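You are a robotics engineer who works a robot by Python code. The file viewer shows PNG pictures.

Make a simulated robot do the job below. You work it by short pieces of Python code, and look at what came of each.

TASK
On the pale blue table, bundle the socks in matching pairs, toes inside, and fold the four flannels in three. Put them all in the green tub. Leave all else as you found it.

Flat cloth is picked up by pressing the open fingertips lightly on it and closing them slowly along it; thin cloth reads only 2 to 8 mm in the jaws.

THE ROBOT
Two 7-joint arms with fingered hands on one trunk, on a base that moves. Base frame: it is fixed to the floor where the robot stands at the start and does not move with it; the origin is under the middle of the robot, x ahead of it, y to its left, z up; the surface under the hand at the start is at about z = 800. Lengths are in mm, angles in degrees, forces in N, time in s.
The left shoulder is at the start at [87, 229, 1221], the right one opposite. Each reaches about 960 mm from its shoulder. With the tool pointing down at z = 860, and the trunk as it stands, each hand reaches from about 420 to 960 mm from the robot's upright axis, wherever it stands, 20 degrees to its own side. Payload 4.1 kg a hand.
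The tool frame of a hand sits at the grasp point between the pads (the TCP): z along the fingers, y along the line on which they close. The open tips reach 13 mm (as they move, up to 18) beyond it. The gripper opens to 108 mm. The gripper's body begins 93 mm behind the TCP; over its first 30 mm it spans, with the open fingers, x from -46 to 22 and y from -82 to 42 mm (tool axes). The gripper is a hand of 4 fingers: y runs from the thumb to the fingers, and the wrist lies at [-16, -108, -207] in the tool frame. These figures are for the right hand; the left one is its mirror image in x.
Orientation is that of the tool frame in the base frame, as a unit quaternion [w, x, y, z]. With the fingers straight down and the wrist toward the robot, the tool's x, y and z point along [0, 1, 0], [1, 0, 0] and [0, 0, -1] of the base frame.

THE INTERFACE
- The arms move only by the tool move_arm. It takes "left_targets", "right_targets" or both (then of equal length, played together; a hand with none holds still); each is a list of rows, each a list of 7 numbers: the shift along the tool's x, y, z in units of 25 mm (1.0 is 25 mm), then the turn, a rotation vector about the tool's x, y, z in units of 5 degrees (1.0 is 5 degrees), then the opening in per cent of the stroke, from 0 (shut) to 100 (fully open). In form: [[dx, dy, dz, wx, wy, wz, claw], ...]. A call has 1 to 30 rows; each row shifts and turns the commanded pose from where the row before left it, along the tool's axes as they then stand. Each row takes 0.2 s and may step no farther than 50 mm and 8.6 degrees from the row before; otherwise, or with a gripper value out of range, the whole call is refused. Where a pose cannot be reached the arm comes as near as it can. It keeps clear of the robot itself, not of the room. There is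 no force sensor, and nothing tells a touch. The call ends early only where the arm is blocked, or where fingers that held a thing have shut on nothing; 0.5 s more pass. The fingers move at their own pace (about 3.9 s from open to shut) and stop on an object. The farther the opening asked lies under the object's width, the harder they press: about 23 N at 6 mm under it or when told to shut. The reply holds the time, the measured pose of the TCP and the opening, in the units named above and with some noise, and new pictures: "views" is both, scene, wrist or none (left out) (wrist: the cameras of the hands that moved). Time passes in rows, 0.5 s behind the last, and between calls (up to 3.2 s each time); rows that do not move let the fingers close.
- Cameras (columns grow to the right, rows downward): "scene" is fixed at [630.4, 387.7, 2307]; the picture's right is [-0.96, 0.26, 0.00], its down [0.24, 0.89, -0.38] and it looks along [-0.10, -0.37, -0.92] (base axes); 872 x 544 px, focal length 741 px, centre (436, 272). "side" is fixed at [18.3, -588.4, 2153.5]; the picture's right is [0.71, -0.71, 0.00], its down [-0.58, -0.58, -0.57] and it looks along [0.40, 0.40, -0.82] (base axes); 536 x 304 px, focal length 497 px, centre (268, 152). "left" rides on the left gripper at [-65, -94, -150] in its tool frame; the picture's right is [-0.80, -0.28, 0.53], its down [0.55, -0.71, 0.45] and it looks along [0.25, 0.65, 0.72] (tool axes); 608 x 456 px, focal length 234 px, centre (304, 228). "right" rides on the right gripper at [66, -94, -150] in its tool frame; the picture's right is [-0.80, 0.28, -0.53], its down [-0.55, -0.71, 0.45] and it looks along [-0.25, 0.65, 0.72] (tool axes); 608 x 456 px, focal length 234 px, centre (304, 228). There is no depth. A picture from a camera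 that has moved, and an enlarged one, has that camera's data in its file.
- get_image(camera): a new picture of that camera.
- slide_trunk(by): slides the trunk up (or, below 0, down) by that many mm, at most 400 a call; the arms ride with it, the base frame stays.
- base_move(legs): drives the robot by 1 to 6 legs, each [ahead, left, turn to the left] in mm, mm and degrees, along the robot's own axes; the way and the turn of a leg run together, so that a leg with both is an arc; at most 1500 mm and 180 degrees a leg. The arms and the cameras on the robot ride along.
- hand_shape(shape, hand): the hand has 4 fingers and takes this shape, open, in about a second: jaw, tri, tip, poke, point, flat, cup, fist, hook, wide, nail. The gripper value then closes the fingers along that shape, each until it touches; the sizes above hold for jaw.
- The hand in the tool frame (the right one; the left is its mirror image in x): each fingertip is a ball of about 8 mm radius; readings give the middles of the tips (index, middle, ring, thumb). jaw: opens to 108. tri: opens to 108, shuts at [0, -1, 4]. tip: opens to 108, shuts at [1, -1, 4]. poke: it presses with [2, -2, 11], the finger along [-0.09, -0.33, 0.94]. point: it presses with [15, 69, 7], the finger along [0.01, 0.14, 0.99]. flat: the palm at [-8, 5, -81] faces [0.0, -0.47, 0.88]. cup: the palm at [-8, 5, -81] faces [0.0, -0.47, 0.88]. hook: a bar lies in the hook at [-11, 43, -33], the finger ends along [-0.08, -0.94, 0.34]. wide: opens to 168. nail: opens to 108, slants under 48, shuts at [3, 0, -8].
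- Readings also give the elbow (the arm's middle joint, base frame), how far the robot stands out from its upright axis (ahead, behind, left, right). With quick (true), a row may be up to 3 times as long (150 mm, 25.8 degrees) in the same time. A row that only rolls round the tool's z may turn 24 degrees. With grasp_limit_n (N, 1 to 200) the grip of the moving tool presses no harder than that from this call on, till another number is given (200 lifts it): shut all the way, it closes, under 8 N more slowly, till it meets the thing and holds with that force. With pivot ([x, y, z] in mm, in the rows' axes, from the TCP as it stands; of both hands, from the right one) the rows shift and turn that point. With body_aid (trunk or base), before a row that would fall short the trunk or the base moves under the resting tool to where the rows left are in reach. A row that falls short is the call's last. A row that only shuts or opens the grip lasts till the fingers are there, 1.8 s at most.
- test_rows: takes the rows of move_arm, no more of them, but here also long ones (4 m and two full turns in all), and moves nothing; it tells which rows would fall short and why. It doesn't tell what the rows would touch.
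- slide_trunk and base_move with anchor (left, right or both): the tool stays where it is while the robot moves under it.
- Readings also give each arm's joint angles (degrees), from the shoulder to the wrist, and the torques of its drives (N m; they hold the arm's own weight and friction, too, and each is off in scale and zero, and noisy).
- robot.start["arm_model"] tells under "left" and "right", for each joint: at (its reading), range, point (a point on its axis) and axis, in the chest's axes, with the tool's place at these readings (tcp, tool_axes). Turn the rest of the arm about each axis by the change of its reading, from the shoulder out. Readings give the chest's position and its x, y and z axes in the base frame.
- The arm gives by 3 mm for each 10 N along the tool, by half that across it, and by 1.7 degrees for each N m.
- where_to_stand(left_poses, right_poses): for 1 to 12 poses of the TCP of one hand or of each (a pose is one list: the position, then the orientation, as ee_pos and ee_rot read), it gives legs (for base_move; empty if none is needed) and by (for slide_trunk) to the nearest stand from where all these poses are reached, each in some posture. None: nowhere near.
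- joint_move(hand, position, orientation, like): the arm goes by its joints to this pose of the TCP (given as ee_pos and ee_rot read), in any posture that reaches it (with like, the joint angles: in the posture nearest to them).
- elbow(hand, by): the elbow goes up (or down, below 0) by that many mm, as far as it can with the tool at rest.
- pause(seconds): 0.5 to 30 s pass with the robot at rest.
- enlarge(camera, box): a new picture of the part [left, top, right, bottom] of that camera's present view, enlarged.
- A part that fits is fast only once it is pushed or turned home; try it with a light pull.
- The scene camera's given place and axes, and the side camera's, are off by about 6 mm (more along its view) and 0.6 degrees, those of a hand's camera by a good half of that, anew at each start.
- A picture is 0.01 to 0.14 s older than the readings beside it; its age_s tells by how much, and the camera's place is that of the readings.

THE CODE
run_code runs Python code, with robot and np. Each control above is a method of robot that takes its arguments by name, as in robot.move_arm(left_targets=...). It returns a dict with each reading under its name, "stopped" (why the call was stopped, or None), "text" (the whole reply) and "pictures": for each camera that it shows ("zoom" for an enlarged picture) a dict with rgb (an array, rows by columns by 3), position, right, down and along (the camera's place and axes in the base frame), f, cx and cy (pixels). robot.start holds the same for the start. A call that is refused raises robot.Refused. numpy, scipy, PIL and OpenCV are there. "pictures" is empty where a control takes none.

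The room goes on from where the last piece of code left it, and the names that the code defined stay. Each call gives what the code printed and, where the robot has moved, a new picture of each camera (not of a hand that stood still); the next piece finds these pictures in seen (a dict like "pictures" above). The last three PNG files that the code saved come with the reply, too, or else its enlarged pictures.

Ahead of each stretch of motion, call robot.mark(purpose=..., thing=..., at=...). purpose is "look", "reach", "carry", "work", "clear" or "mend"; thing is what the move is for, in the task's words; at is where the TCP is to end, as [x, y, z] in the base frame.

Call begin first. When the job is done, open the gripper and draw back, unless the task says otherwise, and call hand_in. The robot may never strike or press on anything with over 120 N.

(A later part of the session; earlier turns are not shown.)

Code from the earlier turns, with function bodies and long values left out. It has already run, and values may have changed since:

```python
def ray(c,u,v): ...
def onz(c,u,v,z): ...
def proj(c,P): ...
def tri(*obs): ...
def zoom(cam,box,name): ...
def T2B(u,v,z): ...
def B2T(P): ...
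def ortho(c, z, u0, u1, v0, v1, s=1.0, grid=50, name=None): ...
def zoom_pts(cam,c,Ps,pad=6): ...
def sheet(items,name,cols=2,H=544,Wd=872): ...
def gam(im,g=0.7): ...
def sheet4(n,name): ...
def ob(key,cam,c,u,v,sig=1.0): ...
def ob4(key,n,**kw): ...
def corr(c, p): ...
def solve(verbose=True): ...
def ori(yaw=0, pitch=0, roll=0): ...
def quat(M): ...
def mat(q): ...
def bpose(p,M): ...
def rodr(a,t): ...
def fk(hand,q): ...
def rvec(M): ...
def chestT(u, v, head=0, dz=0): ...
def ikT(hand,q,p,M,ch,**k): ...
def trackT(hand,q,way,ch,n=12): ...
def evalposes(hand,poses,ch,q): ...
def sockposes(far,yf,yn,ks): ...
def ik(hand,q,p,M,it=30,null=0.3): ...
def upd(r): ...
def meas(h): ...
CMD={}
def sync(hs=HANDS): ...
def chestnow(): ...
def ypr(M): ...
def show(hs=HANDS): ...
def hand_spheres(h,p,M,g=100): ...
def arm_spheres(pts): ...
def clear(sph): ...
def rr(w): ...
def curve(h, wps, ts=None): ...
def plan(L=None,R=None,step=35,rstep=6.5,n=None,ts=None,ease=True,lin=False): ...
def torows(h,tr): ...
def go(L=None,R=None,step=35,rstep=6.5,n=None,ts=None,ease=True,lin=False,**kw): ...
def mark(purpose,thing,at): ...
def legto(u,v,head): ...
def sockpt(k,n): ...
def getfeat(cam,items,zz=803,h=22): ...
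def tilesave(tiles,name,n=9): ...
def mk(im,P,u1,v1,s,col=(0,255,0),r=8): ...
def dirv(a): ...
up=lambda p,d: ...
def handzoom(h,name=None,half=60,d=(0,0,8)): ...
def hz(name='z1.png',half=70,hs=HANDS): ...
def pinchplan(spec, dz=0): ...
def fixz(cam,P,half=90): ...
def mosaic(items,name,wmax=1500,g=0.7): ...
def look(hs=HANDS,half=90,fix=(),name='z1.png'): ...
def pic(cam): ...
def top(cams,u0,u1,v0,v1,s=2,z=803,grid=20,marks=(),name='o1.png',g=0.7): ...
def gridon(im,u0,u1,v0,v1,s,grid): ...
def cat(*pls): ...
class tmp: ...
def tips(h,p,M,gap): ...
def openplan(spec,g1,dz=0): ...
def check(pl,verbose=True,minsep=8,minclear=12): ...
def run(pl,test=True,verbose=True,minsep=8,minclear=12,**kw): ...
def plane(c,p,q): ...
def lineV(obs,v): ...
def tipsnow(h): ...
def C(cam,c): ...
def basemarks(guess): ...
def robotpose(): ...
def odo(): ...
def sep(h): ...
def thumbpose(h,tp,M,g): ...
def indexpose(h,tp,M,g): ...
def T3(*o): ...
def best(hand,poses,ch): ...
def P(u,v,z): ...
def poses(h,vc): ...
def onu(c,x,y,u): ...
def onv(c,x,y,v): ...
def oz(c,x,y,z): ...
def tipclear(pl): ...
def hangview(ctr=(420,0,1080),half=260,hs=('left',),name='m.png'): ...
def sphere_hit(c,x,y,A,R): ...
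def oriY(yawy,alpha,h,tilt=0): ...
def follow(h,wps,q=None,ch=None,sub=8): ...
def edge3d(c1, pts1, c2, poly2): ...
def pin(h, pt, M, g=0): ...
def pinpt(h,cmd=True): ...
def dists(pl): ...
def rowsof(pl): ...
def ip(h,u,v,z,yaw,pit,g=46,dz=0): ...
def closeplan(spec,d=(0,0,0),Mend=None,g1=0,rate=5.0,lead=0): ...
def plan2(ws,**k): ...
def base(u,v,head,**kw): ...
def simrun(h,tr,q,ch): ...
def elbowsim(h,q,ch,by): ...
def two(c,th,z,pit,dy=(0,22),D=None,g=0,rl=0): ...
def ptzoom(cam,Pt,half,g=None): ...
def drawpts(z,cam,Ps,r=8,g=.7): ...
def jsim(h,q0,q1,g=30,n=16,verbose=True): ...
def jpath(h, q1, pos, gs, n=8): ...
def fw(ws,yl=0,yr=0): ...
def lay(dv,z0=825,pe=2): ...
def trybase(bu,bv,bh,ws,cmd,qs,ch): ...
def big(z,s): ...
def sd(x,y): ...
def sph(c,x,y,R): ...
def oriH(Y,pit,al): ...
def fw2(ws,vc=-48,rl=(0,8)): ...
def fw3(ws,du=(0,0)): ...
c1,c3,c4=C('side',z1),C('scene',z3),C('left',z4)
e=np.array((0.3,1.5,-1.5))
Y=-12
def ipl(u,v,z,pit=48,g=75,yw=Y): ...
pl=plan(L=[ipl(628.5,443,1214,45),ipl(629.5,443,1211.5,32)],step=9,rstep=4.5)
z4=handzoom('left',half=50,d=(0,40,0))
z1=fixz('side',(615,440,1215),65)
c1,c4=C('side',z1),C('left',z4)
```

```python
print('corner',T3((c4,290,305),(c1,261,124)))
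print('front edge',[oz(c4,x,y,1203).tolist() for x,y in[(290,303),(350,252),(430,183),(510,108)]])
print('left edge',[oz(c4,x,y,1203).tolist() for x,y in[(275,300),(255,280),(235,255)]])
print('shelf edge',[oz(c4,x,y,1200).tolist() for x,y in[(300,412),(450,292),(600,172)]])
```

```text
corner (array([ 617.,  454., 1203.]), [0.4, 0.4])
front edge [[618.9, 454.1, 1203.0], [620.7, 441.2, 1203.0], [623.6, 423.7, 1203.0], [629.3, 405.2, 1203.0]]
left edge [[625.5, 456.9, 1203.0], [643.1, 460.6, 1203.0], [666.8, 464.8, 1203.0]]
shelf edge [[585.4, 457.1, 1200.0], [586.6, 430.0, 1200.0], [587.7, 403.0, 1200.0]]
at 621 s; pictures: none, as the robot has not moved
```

```python
e=np.array((-0.8,2.0,0.6))
mark('work','beige flannel',ipl(581,448,1207,34,60)[0])
pl=plan(L=[ipl(630.5,442.8,1206.8,32),ipl(622,443.5,1206.6,32),ipl(581,447,1206.6,32)],step=9,lin=True,ease=False,ts=[1,1,4],n=7)
print([round(float(tips('left',p,M,81)[0][2]),1) for p,M,g in pl['left']])
run(pl); show(('left',)); print(tipsnow('left')[[0,3]].round(1))
z4=handzoom('left',half=50,d=(0,40,0)); z1=fixz('side',(600,440,1215),75)
print(mosaic([z4,z1],'m.png',g=.8,wmax=1300)); c1,c4=C('side',z1),C('left',z4)
```

```text
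[1207.8, 1207.3, 1207.2, 1207.2, 1207.2, 1207.2, 1207.2]
left 7 rows; clearance (27, 'shelf', 1) joint margin 49 err 0 q [41, 77, -51, 95, 34, -16, 52]
arms apart 387 at 6 | every row is in reach 
left at [ 537.8  457.4 1186.8] ypr [-12.   32.1   0.1] err [-0.4 -1.9  1.9] gap 84.5 q [41, 77, -49, 97, 33, -18, 53] elbow [  14.  589. 1318.]
t 623.3 chest [-217.    8. 1361.] head 0.9 stopped None
[[ 581.3  448.5 1208.9]
 [ 500.4  470.7 1159.3]]
[(0, 0), (608, 0)]
at 623 s; pictures: scene, left, side, m.png
```

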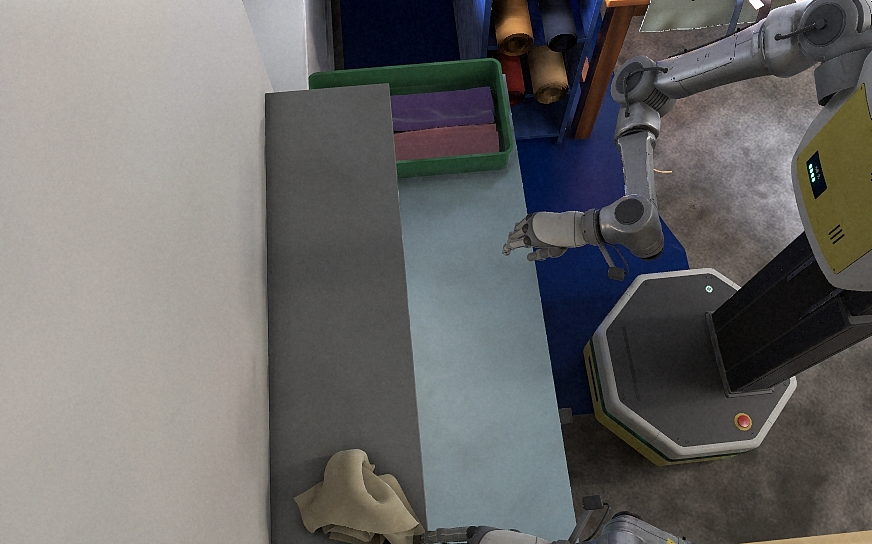

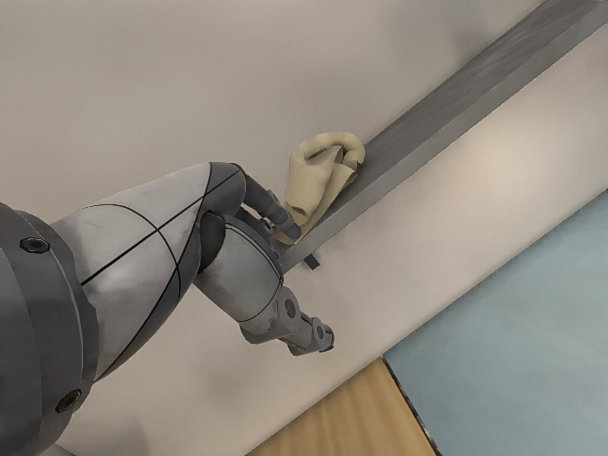

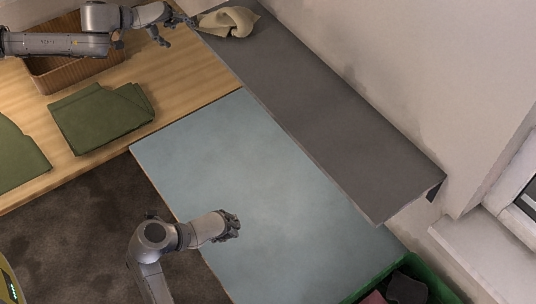

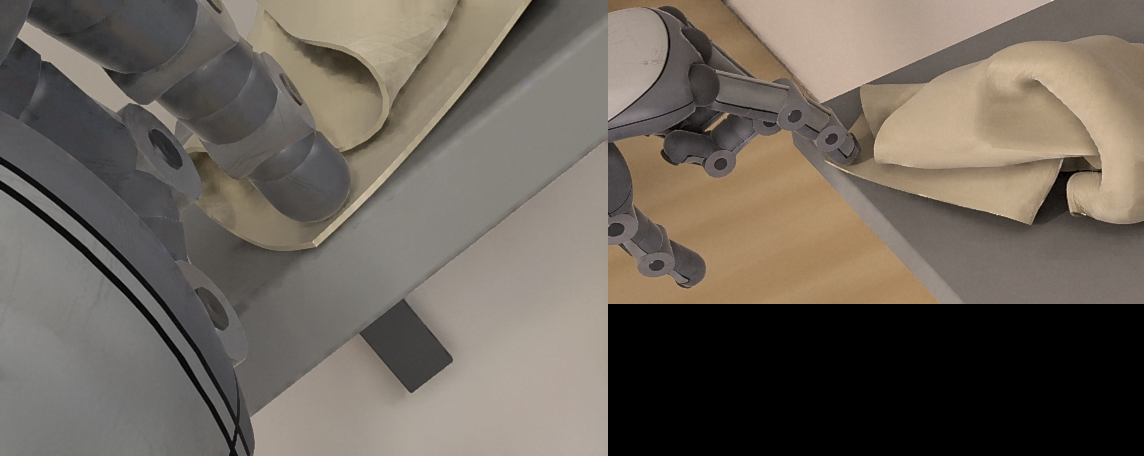

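```python
z1=fixz('side',(592,448,1208),38); z3=fixz('scene',(595,430,1208),45); z4=handzoom('left',half=34,d=(0,44,4))
print(mosaic([big(z1,1.5),z4,z3],'m.png',g=.8,wmax=1500)); c1,c3,c4=C('side',z1),C('scene',z3),C('left',z4)
```

```text
[(0, 0), (804, 0), (0, 456)]
at 623 s; pictures: m.png
```

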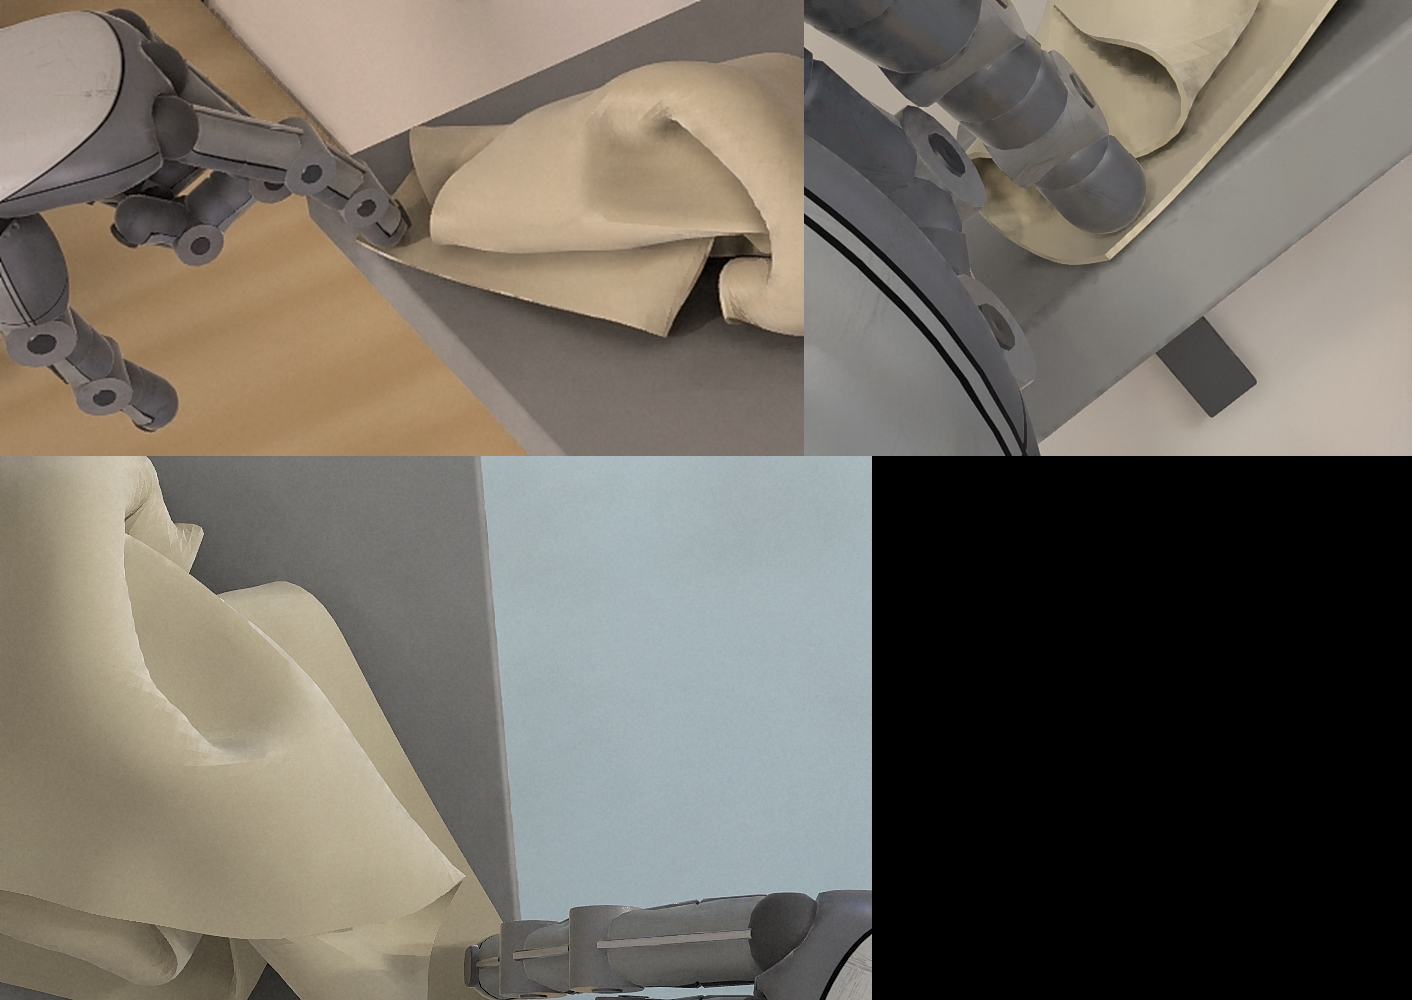

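```python
print('corner',T3((c4,1107-804,258),(c1,357/1.5,238/1.5)))
print('front edge',edge3d(c4,[(345,222),(400,165),(460,95),(520,15)],c1,[(357/1.5,238/1.5),(390/1.5,259/1.5),(470/1.5,286/1.5),(560/1.5,306/1.5),(667/1.5,336/1.5)]))
print('front edge scene',[oz(c3,x,y-456,1203).tolist() for x,y in[(500,920),(465,865),(400,750)]])
print('left edge',edge3d(c4,[(270,264),(235,255),(200,235),(178,212)],c1,[(357/1.5,238/1.5),(385/1.5,205/1.5),(400/1.5,185/1.5),(414/1.5,168/1.5),(411/1.5,128/1.5)]))
print('2nd layer',[oz(c3,x,y-456,1215).tolist() for x,y in[(428,995),(430,950),(445,905),(465,877)]], T3((c4,1185-804,110),(c3,465,877-456)))
print('shelf edge',oz(c3,518,915-456,1200),oz(c3,510,915-456,1200),'index',T3((c3,487,968-456),(c4,1103-804,190)),tipsnow('left')[0].round(1))
```

```text
corner (array([ 576.,  452., 1203.]), [0.2, 0.2])
front edge [([578.0, 443.0, 1203.0], 0.0), ([582.0, 431.0, 1204.0], 0.0), ([589.0, 416.0, 1205.0], 0.1), ([596.0, 400.0, 1208.0], 0.1)]
front edge scene [[581.5, 438.0, 1203.0], [588.7, 425.0, 1203.0], [601.8, 397.6, 1203.0]]
left edge [([588.0, 458.0, 1202.0], 0.0), ([600.0, 464.0, 1204.0], 0.0), ([608.0, 468.0, 1209.0], 0.0), ([608.0, 468.0, 1215.0], 0.1)]
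2nd layer [[599.4, 453.3, 1215.0], [598.1, 443.6, 1215.0], [593.8, 434.0, 1215.0], [588.6, 428.3, 1215.0]] (array([ 589.,  428., 1211.]), [0.1, 0.1])
shelf edge [ 577.3  437.2 1200. ] [ 579.1  437.  1200. ] index (array([ 585.,  447., 1210.]), [1.0, 1.0]) [ 581.3  448.5 1208.9]
at 623 s; pictures: none, as the robot has not moved
```

```python
e=np.array((0.0,1.0,-1.0)); Y=-14
pl=plan(L=[ipl(581.5,447.5,1213,37,66,Y),ipl(586,446.5,1213,50,54,Y),ipl(598,443.5,1211.8,58,48,Y)],step=7,rstep=6)
mark('reach','beige flannel',pl['left'][-1][0]); run(pl); show(('left',)); print(tipsnow('left').round(1))
z1=fixz('side',(592,448,1208),45); z3=fixz('scene',(595,430,1208),45); z4=handzoom('left',half=36,d=(0,30,0))
print(mosaic([big(z1,1.5),z4,z3],'m.png',g=.8,wmax=1500)); c1,c3,c4=C('side',z1),C('scene',z3),C('left',z4)
```

```text
left 8 rows; clearance (23, 'shelf', 7) joint margin 50 err 0 q [26, 51, -20, 81, 12, 3, 44]
arms apart 372 at 7 | every row is in reach 
left at [ 577.6  449.  1185.6] ypr [-14.2  58.2   0.1] err [ 0.  -1.9  1.4] gap 52.4 q [25, 51, -20, 83, 12, 1, 43] elbow [  22.  519. 1155.]
t 625.4 chest [-217.    8. 1361.] head 0.9 stopped None
[[ 596.1  444.4 1210.1]
 [ 536.2  469.4 1208.5]
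 [ 530.6  489.  1210.9]
 [ 562.7  455.4 1155. ]]
[(0, 0), (804, 0), (0, 456)]
at 625 s; pictures: scene, left, side, m.png
```

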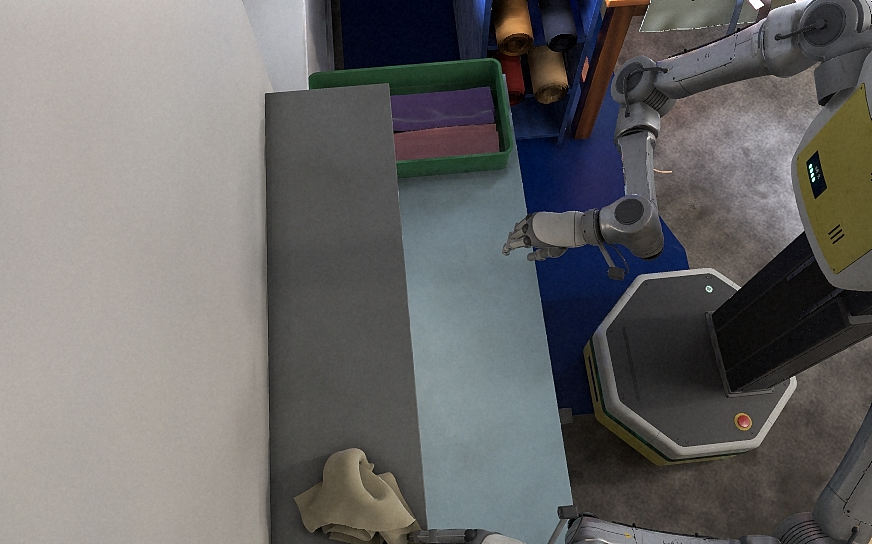

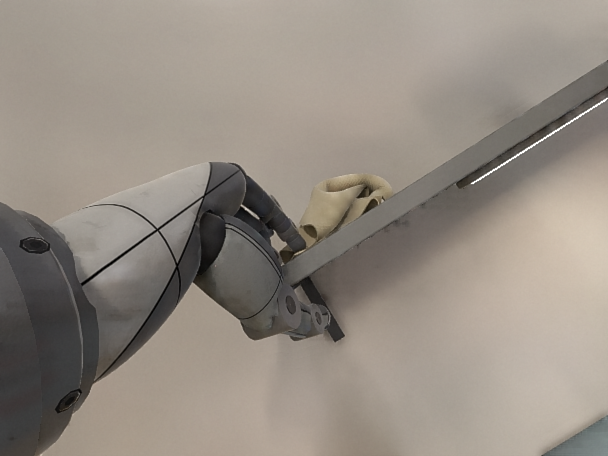

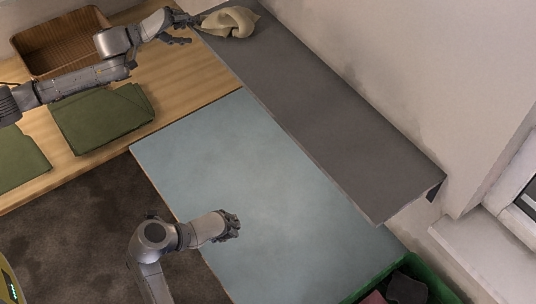

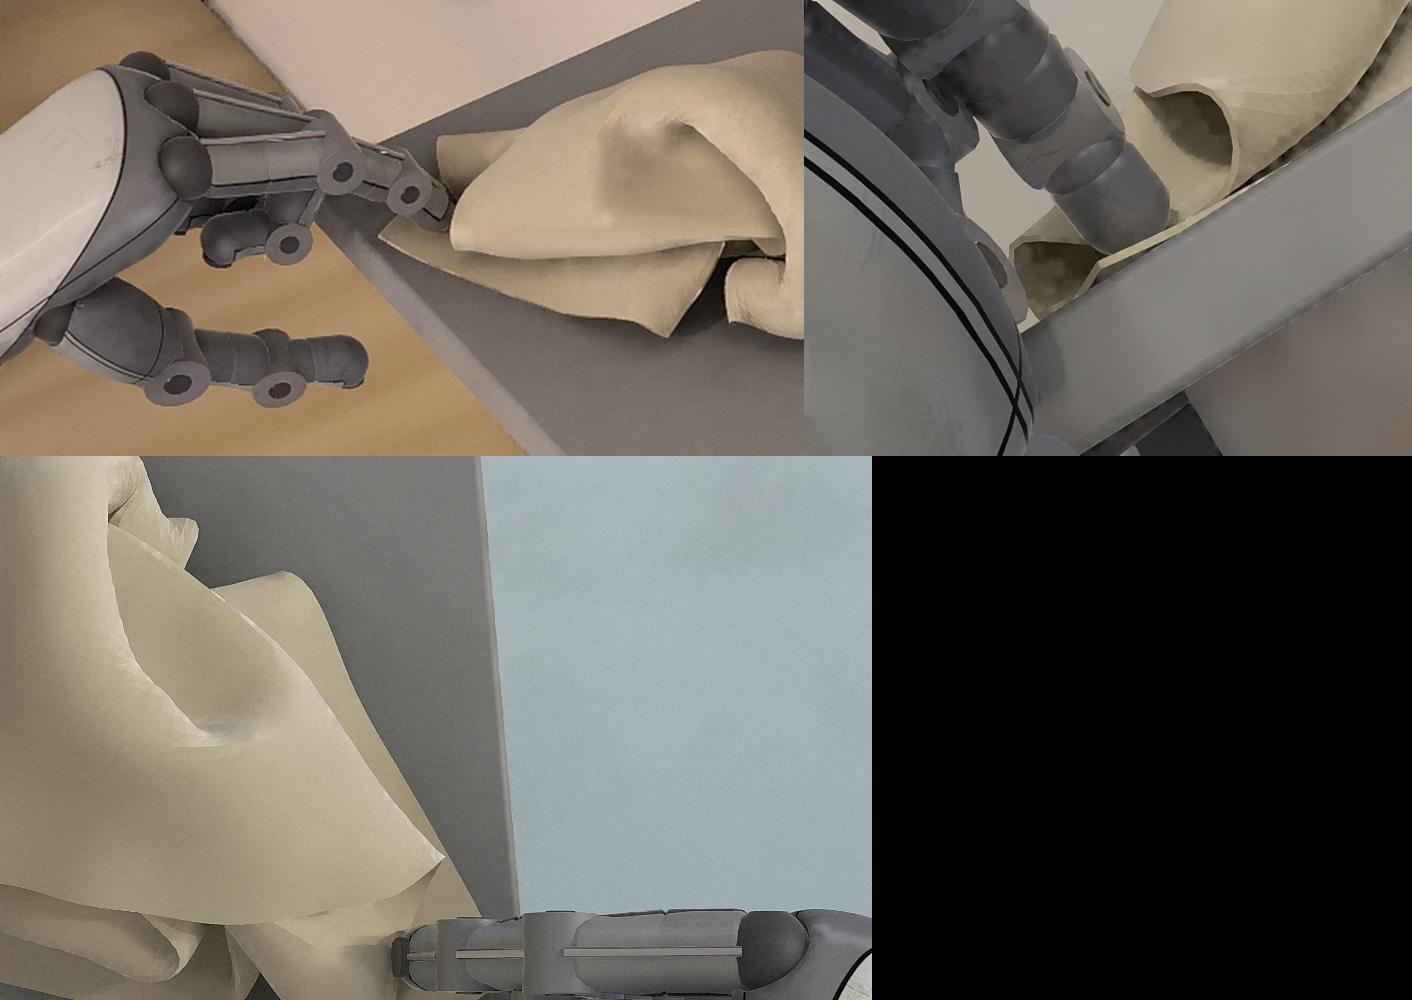

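```python
print('corner',T3((c4,294,262),(c1,380/1.5,236/1.5)))
print('front edge scene',[oz(c3,x,y-456,1204).tolist() for x,y in[(476,910),(445,860),(380,750)]])
print('left edge',edge3d(c4,[(280,285),(250,305),(225,318),(210,280),(208,250)],c1,[(380/1.5,236/1.5),(400/1.5,212/1.5),(425/1.5,185/1.5),(440/1.5,165/1.5),(438/1.5,135/1.5)]))
print('index',T3((c3,420,958-456),(c4,1112-804,200)),tipsnow('left')[0].round(1))
```

```text
corner (array([ 582.,  447., 1206.]), [1.1, 1.1])
front edge scene [[586.9, 435.3, 1204.0], [593.2, 423.5, 1204.0], [606.5, 397.2, 1204.0]]
left edge [([597.0, 453.0, 1206.0], 0.0), ([613.0, 461.0, 1208.0], 0.1), ([616.0, 466.0, 1208.0], 0.1), ([616.0, 465.0, 1215.0], 0.1), ([614.0, 462.0, 1219.0], 0.5)]
index (array([ 601.,  444., 1216.]), [1.0, 1.0]) [ 596.1  444.4 1210.1]
at 625 s; pictures: none, as the robot has not moved
```

```python
e=np.array((0.0,1.0,0.0))
pl=plan(L=[ipl(599,441,1210.5,66,44,Y),ipl(600.5,440,1209.3,72,40,Y),ipl(600,440,1206.3,72,40,Y),ipl(579,443,1206.3,72,40,Y)],lin=True,ease=False,ts=[1,1,1,4],n=7)
print([tips('left',p,M,g*1.08)[0].round(1).tolist() for p,M,g in pl['left']],tipclear(pl))
mark('work','beige flannel',pl['left'][-1][0]); run(pl); show(('left',)); print(tipsnow('left').round(1))
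z1=fixz('side',(582,445,1208),45); z3=fixz('scene',(585,430,1208),45); z4=handzoom('left',half=40,d=(0,20,0))
print(mosaic([big(z1,1.5),z4,z3],'m.png',g=.8,wmax=1500)); c1,c3,c4=C('side',z1),C('scene',z3),C('left',z4)
```

```text
[[599.0, 442.0, 1210.5], [600.5, 441.0, 1209.3], [600.0, 441.0, 1206.3], [594.8, 441.8, 1206.3], [589.5, 442.5, 1206.3], [584.2, 443.2, 1206.3], [579.0, 444.0, 1206.3]] {'left': (-2, 'shelf', 2, 0)}
left 7 rows; clearance (13, 'shelf', 2) joint margin 62 err 0 q [22, 39, -10, 77, 9, 17, 35]
arms apart 343 at 2 | every row is in reach 
left at [ 566.4  447.2 1181.3] ypr [-13.8  71.9   0.1] err [-0.4 -1.2  1.9] gap 43.9 q [22, 39, -9, 79, 9, 15, 34] elbow [  15.  469. 1097.]
t 627.3 chest [-218.    7. 1361.] head 0.9 stopped None
[[ 580.2  444.5 1209. ]
 [ 520.8  468.2 1192.9]
 [ 514.8  487.9 1192.9]
 [ 560.3  451.7 1151.4]]
[(0, 0), (804, 0), (0, 456)]
at 627 s; pictures: scene, left, side, m.png
```

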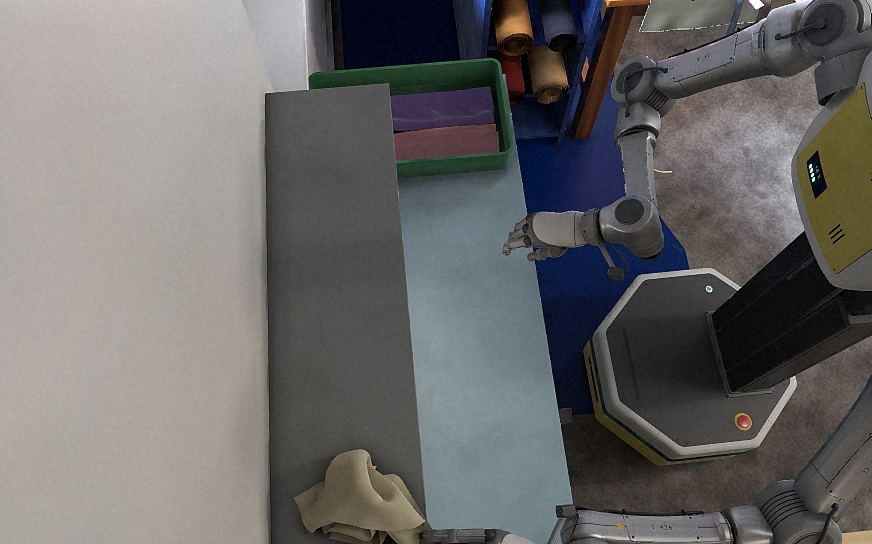

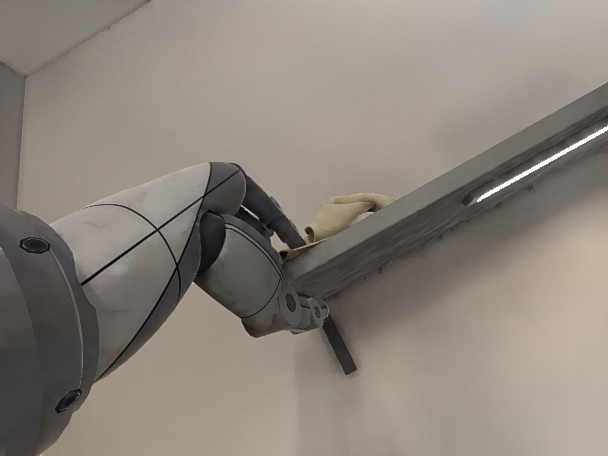

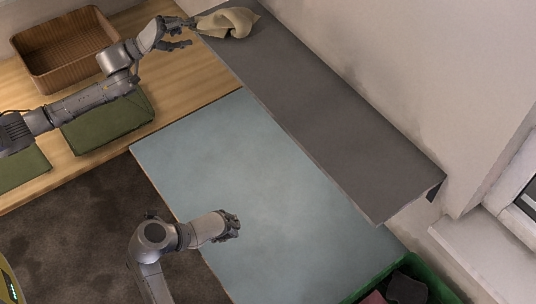

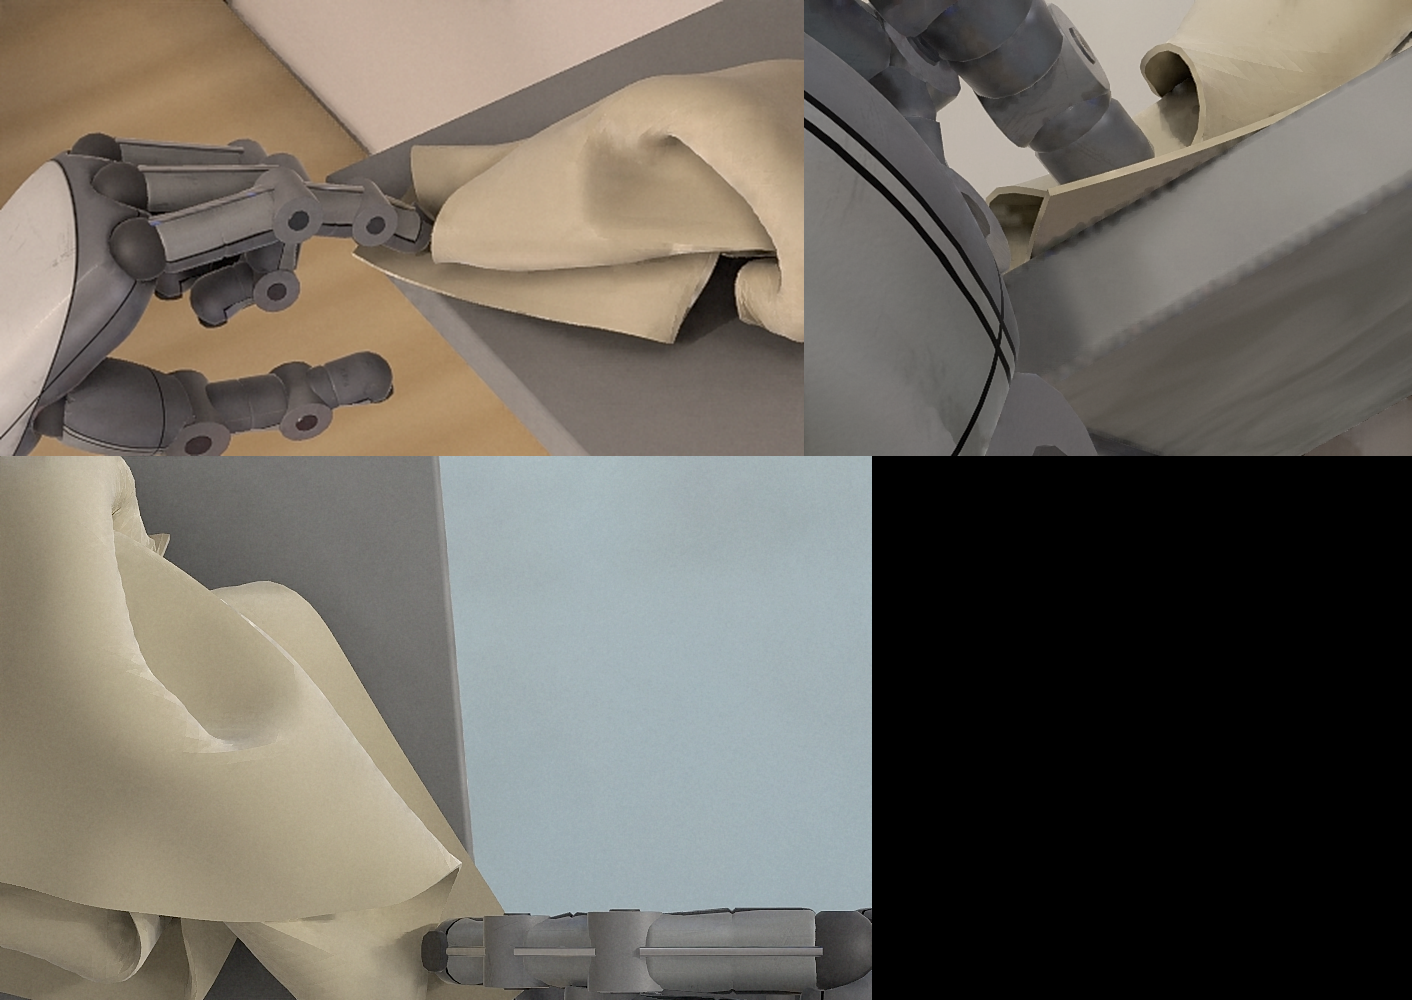

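```python
tip_=T3((c4,241,190),(c1,353/1.5,254/1.5)); print('corner',tip_,'index',T3((c3,448,953-456),(c4,1098-804,145)))
print('front edge scene',[oz(c3,x,y-456,1204).tolist() for x,y in[(503,912),(475,865),(400,745)]])
assert tip_[0][0]<568
pl=closeplan({'left':'index'},d=(-3.5,0.3,0.3),lead=1)
print([tips('left',p,M,max(g*1.08,2))[1].round(1).tolist() for p,M,g in pl['left']])
mark('reach','beige flannel',pl['left'][-1][0]); run(pl,verbose=False,grasp_limit_n=10); show(('left',)); print(tipsnow('left')[[0,3]].round(1),sep('left'))
z1=fixz('side',(582,445,1208),45); z3=fixz('scene',(585,430,1208),45); z4=handzoom('left',half=40,d=(0,0,4))
print(mosaic([big(z1,1.5),z4,z3],'m.png',g=.8,wmax=1500)); c1,c3,c4=C('side',z1),C('scene',z3),C('left',z4)
```

```text
corner (array([ 564.,  449., 1206.]), [1.5, 1.5]) index (array([ 584.,  444., 1217.]), [1.5, 1.5])
front edge scene [[570.9, 437.3, 1204.0], [576.5, 426.2, 1204.0], [591.8, 397.5, 1204.0]]
[[562.8, 450.1, 1158.0], [563.9, 449.5, 1163.2], [565.1, 448.9, 1168.4], [566.2, 448.3, 1173.6], [567.3, 447.6, 1178.7], [568.4, 447.0, 1183.9], [569.7, 446.2, 1189.8], [569.3, 446.3, 1189.8], [569.3, 446.3, 1189.8]]
left at [ 569.5  444.9 1202.5] ypr [-13.9  72.    0.1] err [ 0.1 -2.2  3.2] gap 5.8 q [23, 40, -9, 81, 9, 12, 35] elbow [  21.  473. 1104.]
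t 629.6 chest [-218.    7. 1361.] head 0.9 stopped None
[[ 575.6  441.8 1207.8]
 [ 567.   445.5 1186.5]] 23.3
[(0, 0), (804, 0), (0, 456)]
at 630 s; pictures: scene, left, side, m.png
```

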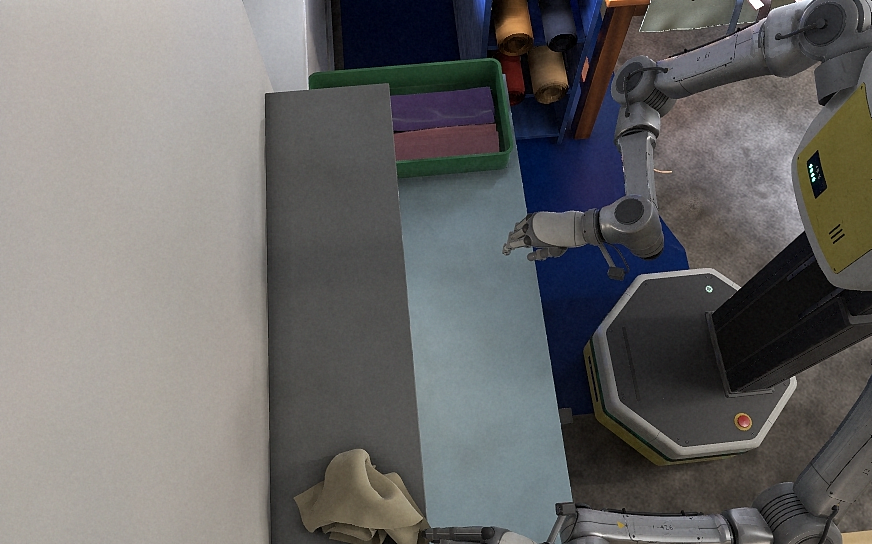

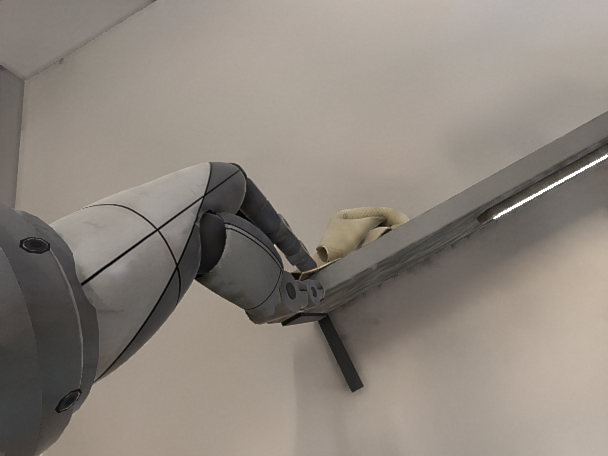

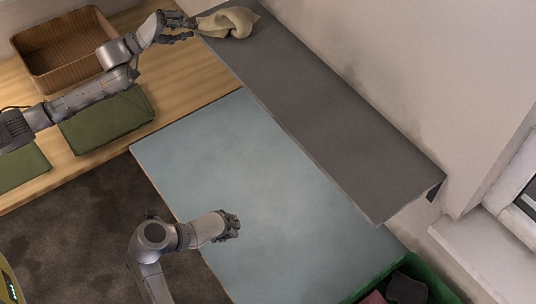

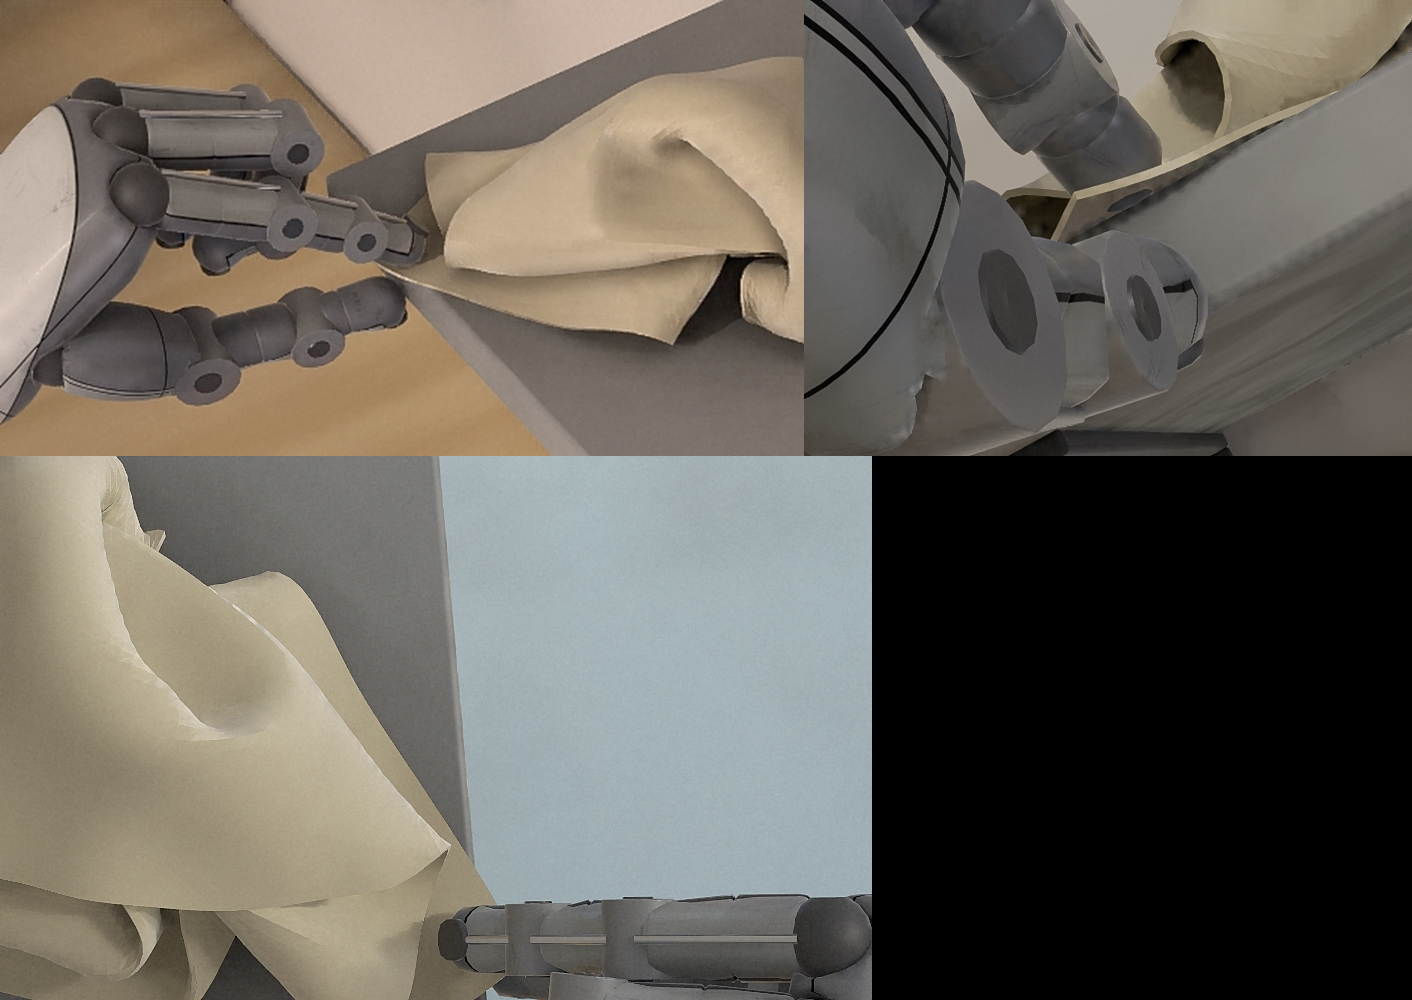

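```python
print('corner',T3((c4,1073-804,194),(c1,377/1.5,267/1.5)))
print('front edge scene',[oz(c3,x,y-456,1204).tolist() for x,y in[(497,898),(472,865),(400,755)]])
print('index',oz(c3,462,940-456,1209),'2nd layer',[oz(c3,x,y-456,1215).tolist() for x,y in[(413,990),(425,920),(448,848)]])
print('left edge',edge3d(c4,[(262,215),(252,238)],c1,[(377/1.5,267/1.5),(400/1.5,235/1.5),(425/1.5,203/1.5)]))
```

```text
corner (array([ 568.,  444., 1204.]), [3.3, 3.3])
front edge scene [[572.0, 434.1, 1204.0], [577.2, 426.2, 1204.0], [592.0, 399.8, 1204.0]]
index [ 581.   442.8 1209. ] 2nd layer [[593.1, 452.8, 1215.0], [589.0, 437.8, 1215.0], [582.3, 422.5, 1215.0]]
left edge [([592.0, 451.0, 1210.0], 1.0), ([594.0, 454.0, 1208.0], 1.2)]
at 630 s; pictures: none, as the robot has not moved
```

```python
p,M,g=CMD['left']
pl={'left':[(p+[-2.5,0.3,0.3],M,0),(p+[-5.5,0.6,0.2],M,0),(p+[-7,0.8,0],M,0),(p+[-7,0.8,0],M,0),(p+[-7,0.8,0],M,0)]}
run(pl,verbose=False); print(tipsnow('left')[[0,3]].round(1),sep('left'))
z1=fixz('side',(575,445,1208),45); z3=fixz('scene',(580,430,1208),45); z4=handzoom('left',half=40,d=(0,0,4))
print(mosaic([big(z1,1.5),z4,z3],'m.png',g=.8,wmax=1500)); c1,c3,c4=C('side',z1),C('scene',z3),C('left',z4)
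```

```text
[[ 564.   441.3 1198.6]
 [ 561.   446.  1187.8]] 12.2
[(0, 0), (804, 0), (0, 456)]
at 631 s; pictures: scene, left, side, m.png
```

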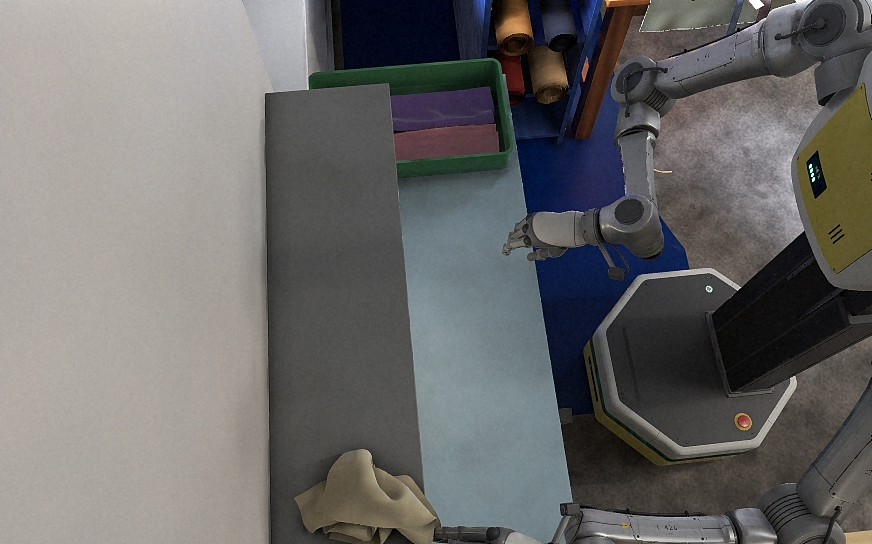

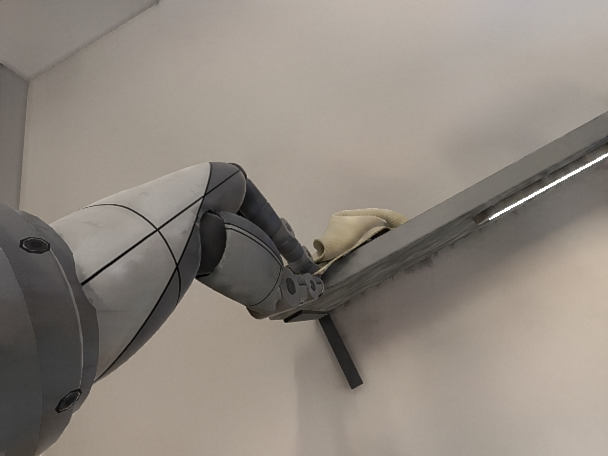

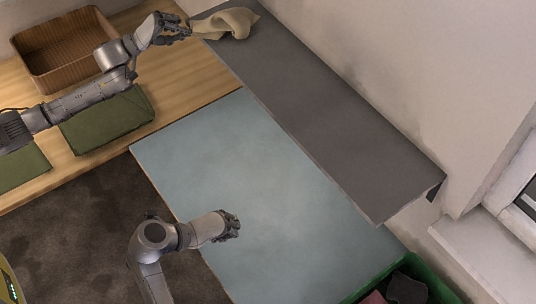

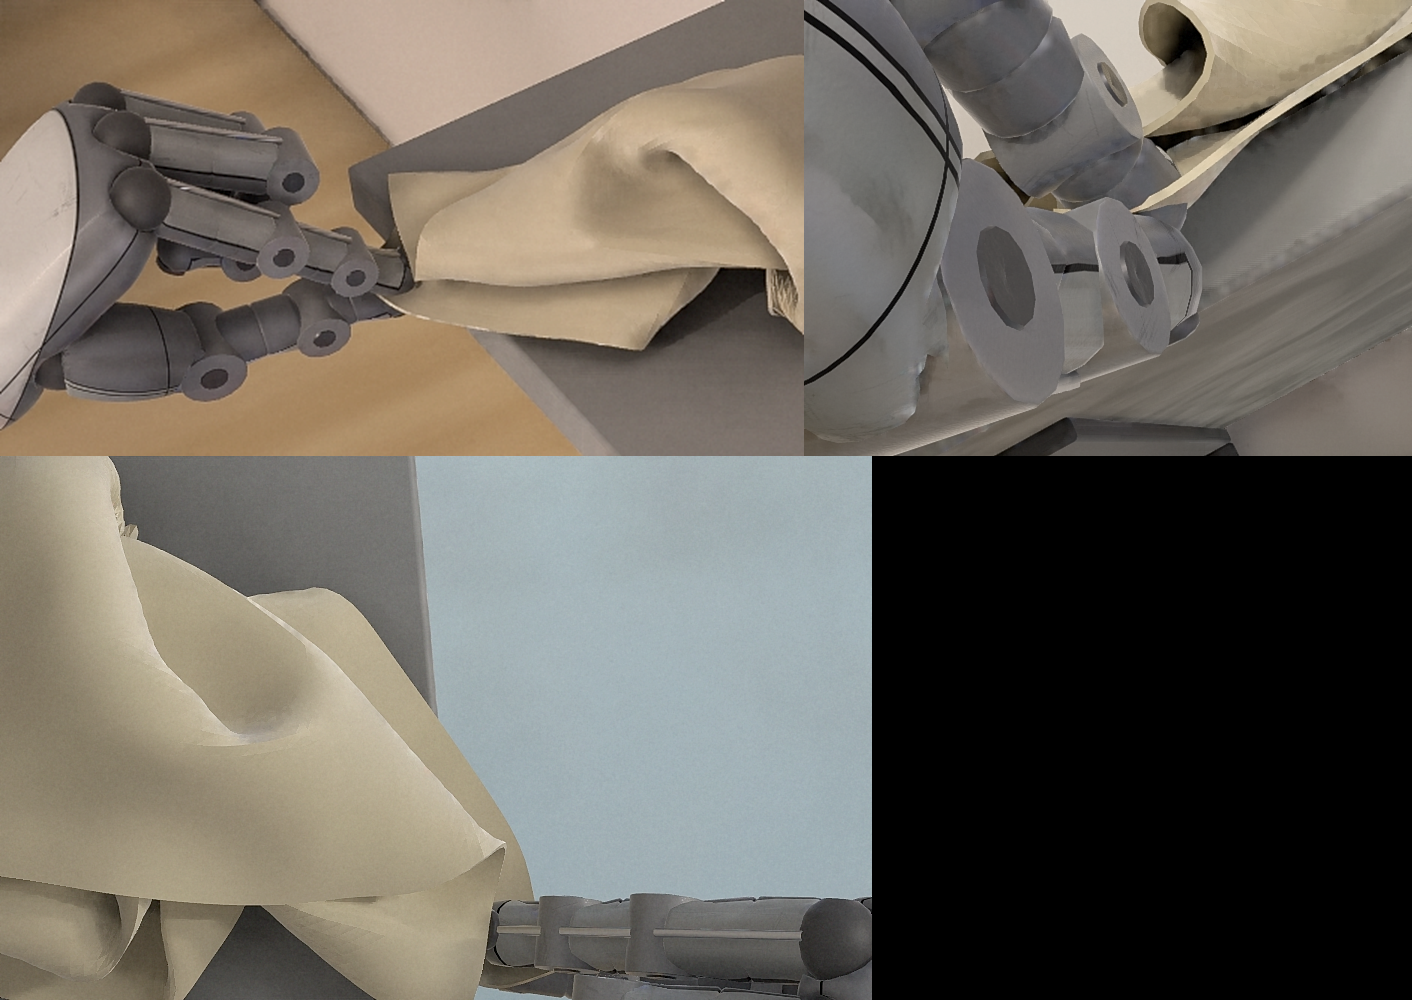

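```python
print(pinpt('left').round(1))
pl=plan(L=[pin('left',(548,445,1203),ori(-14,68)),pin('left',(528,440,1250),ori(-14,56))],step=16)
mark('carry','beige flannel',(400,70,1260)); run(pl); show(('left',)); print(sep('left'))
z1=fixz('side',(545,440,1235),70); z3=fixz('scene',(550,420,1235),55); z4=handzoom('left',half=45,d=(0,0,4))
print(mosaic([big(z1,1.5),z4,z3],'m.png',g=.8,wmax=1500))
```

```text
[ 565.4  446.1 1198.2]
left 6 rows; clearance (45, 'shelf', 0) joint margin 46 err 0 q [21, 60, -17, 98, 15, -9, 49]
arms apart 355 at 1 | every row is in reach 
left at [ 525.2  439.8 1253.3] ypr [-13.8  56.   -0. ] err [-0.2 -2.   1.3] gap 0.0 q [21, 60, -16, 100, 14, -11, 48] elbow [ -17.  559. 1188.]
t 632.8 chest [-218.    8. 1361.] head 0.9 stopped None
12.2
[(0, 0), (804, 0), (0, 456)]
at 633 s; pictures: scene, left, side, m.png
```

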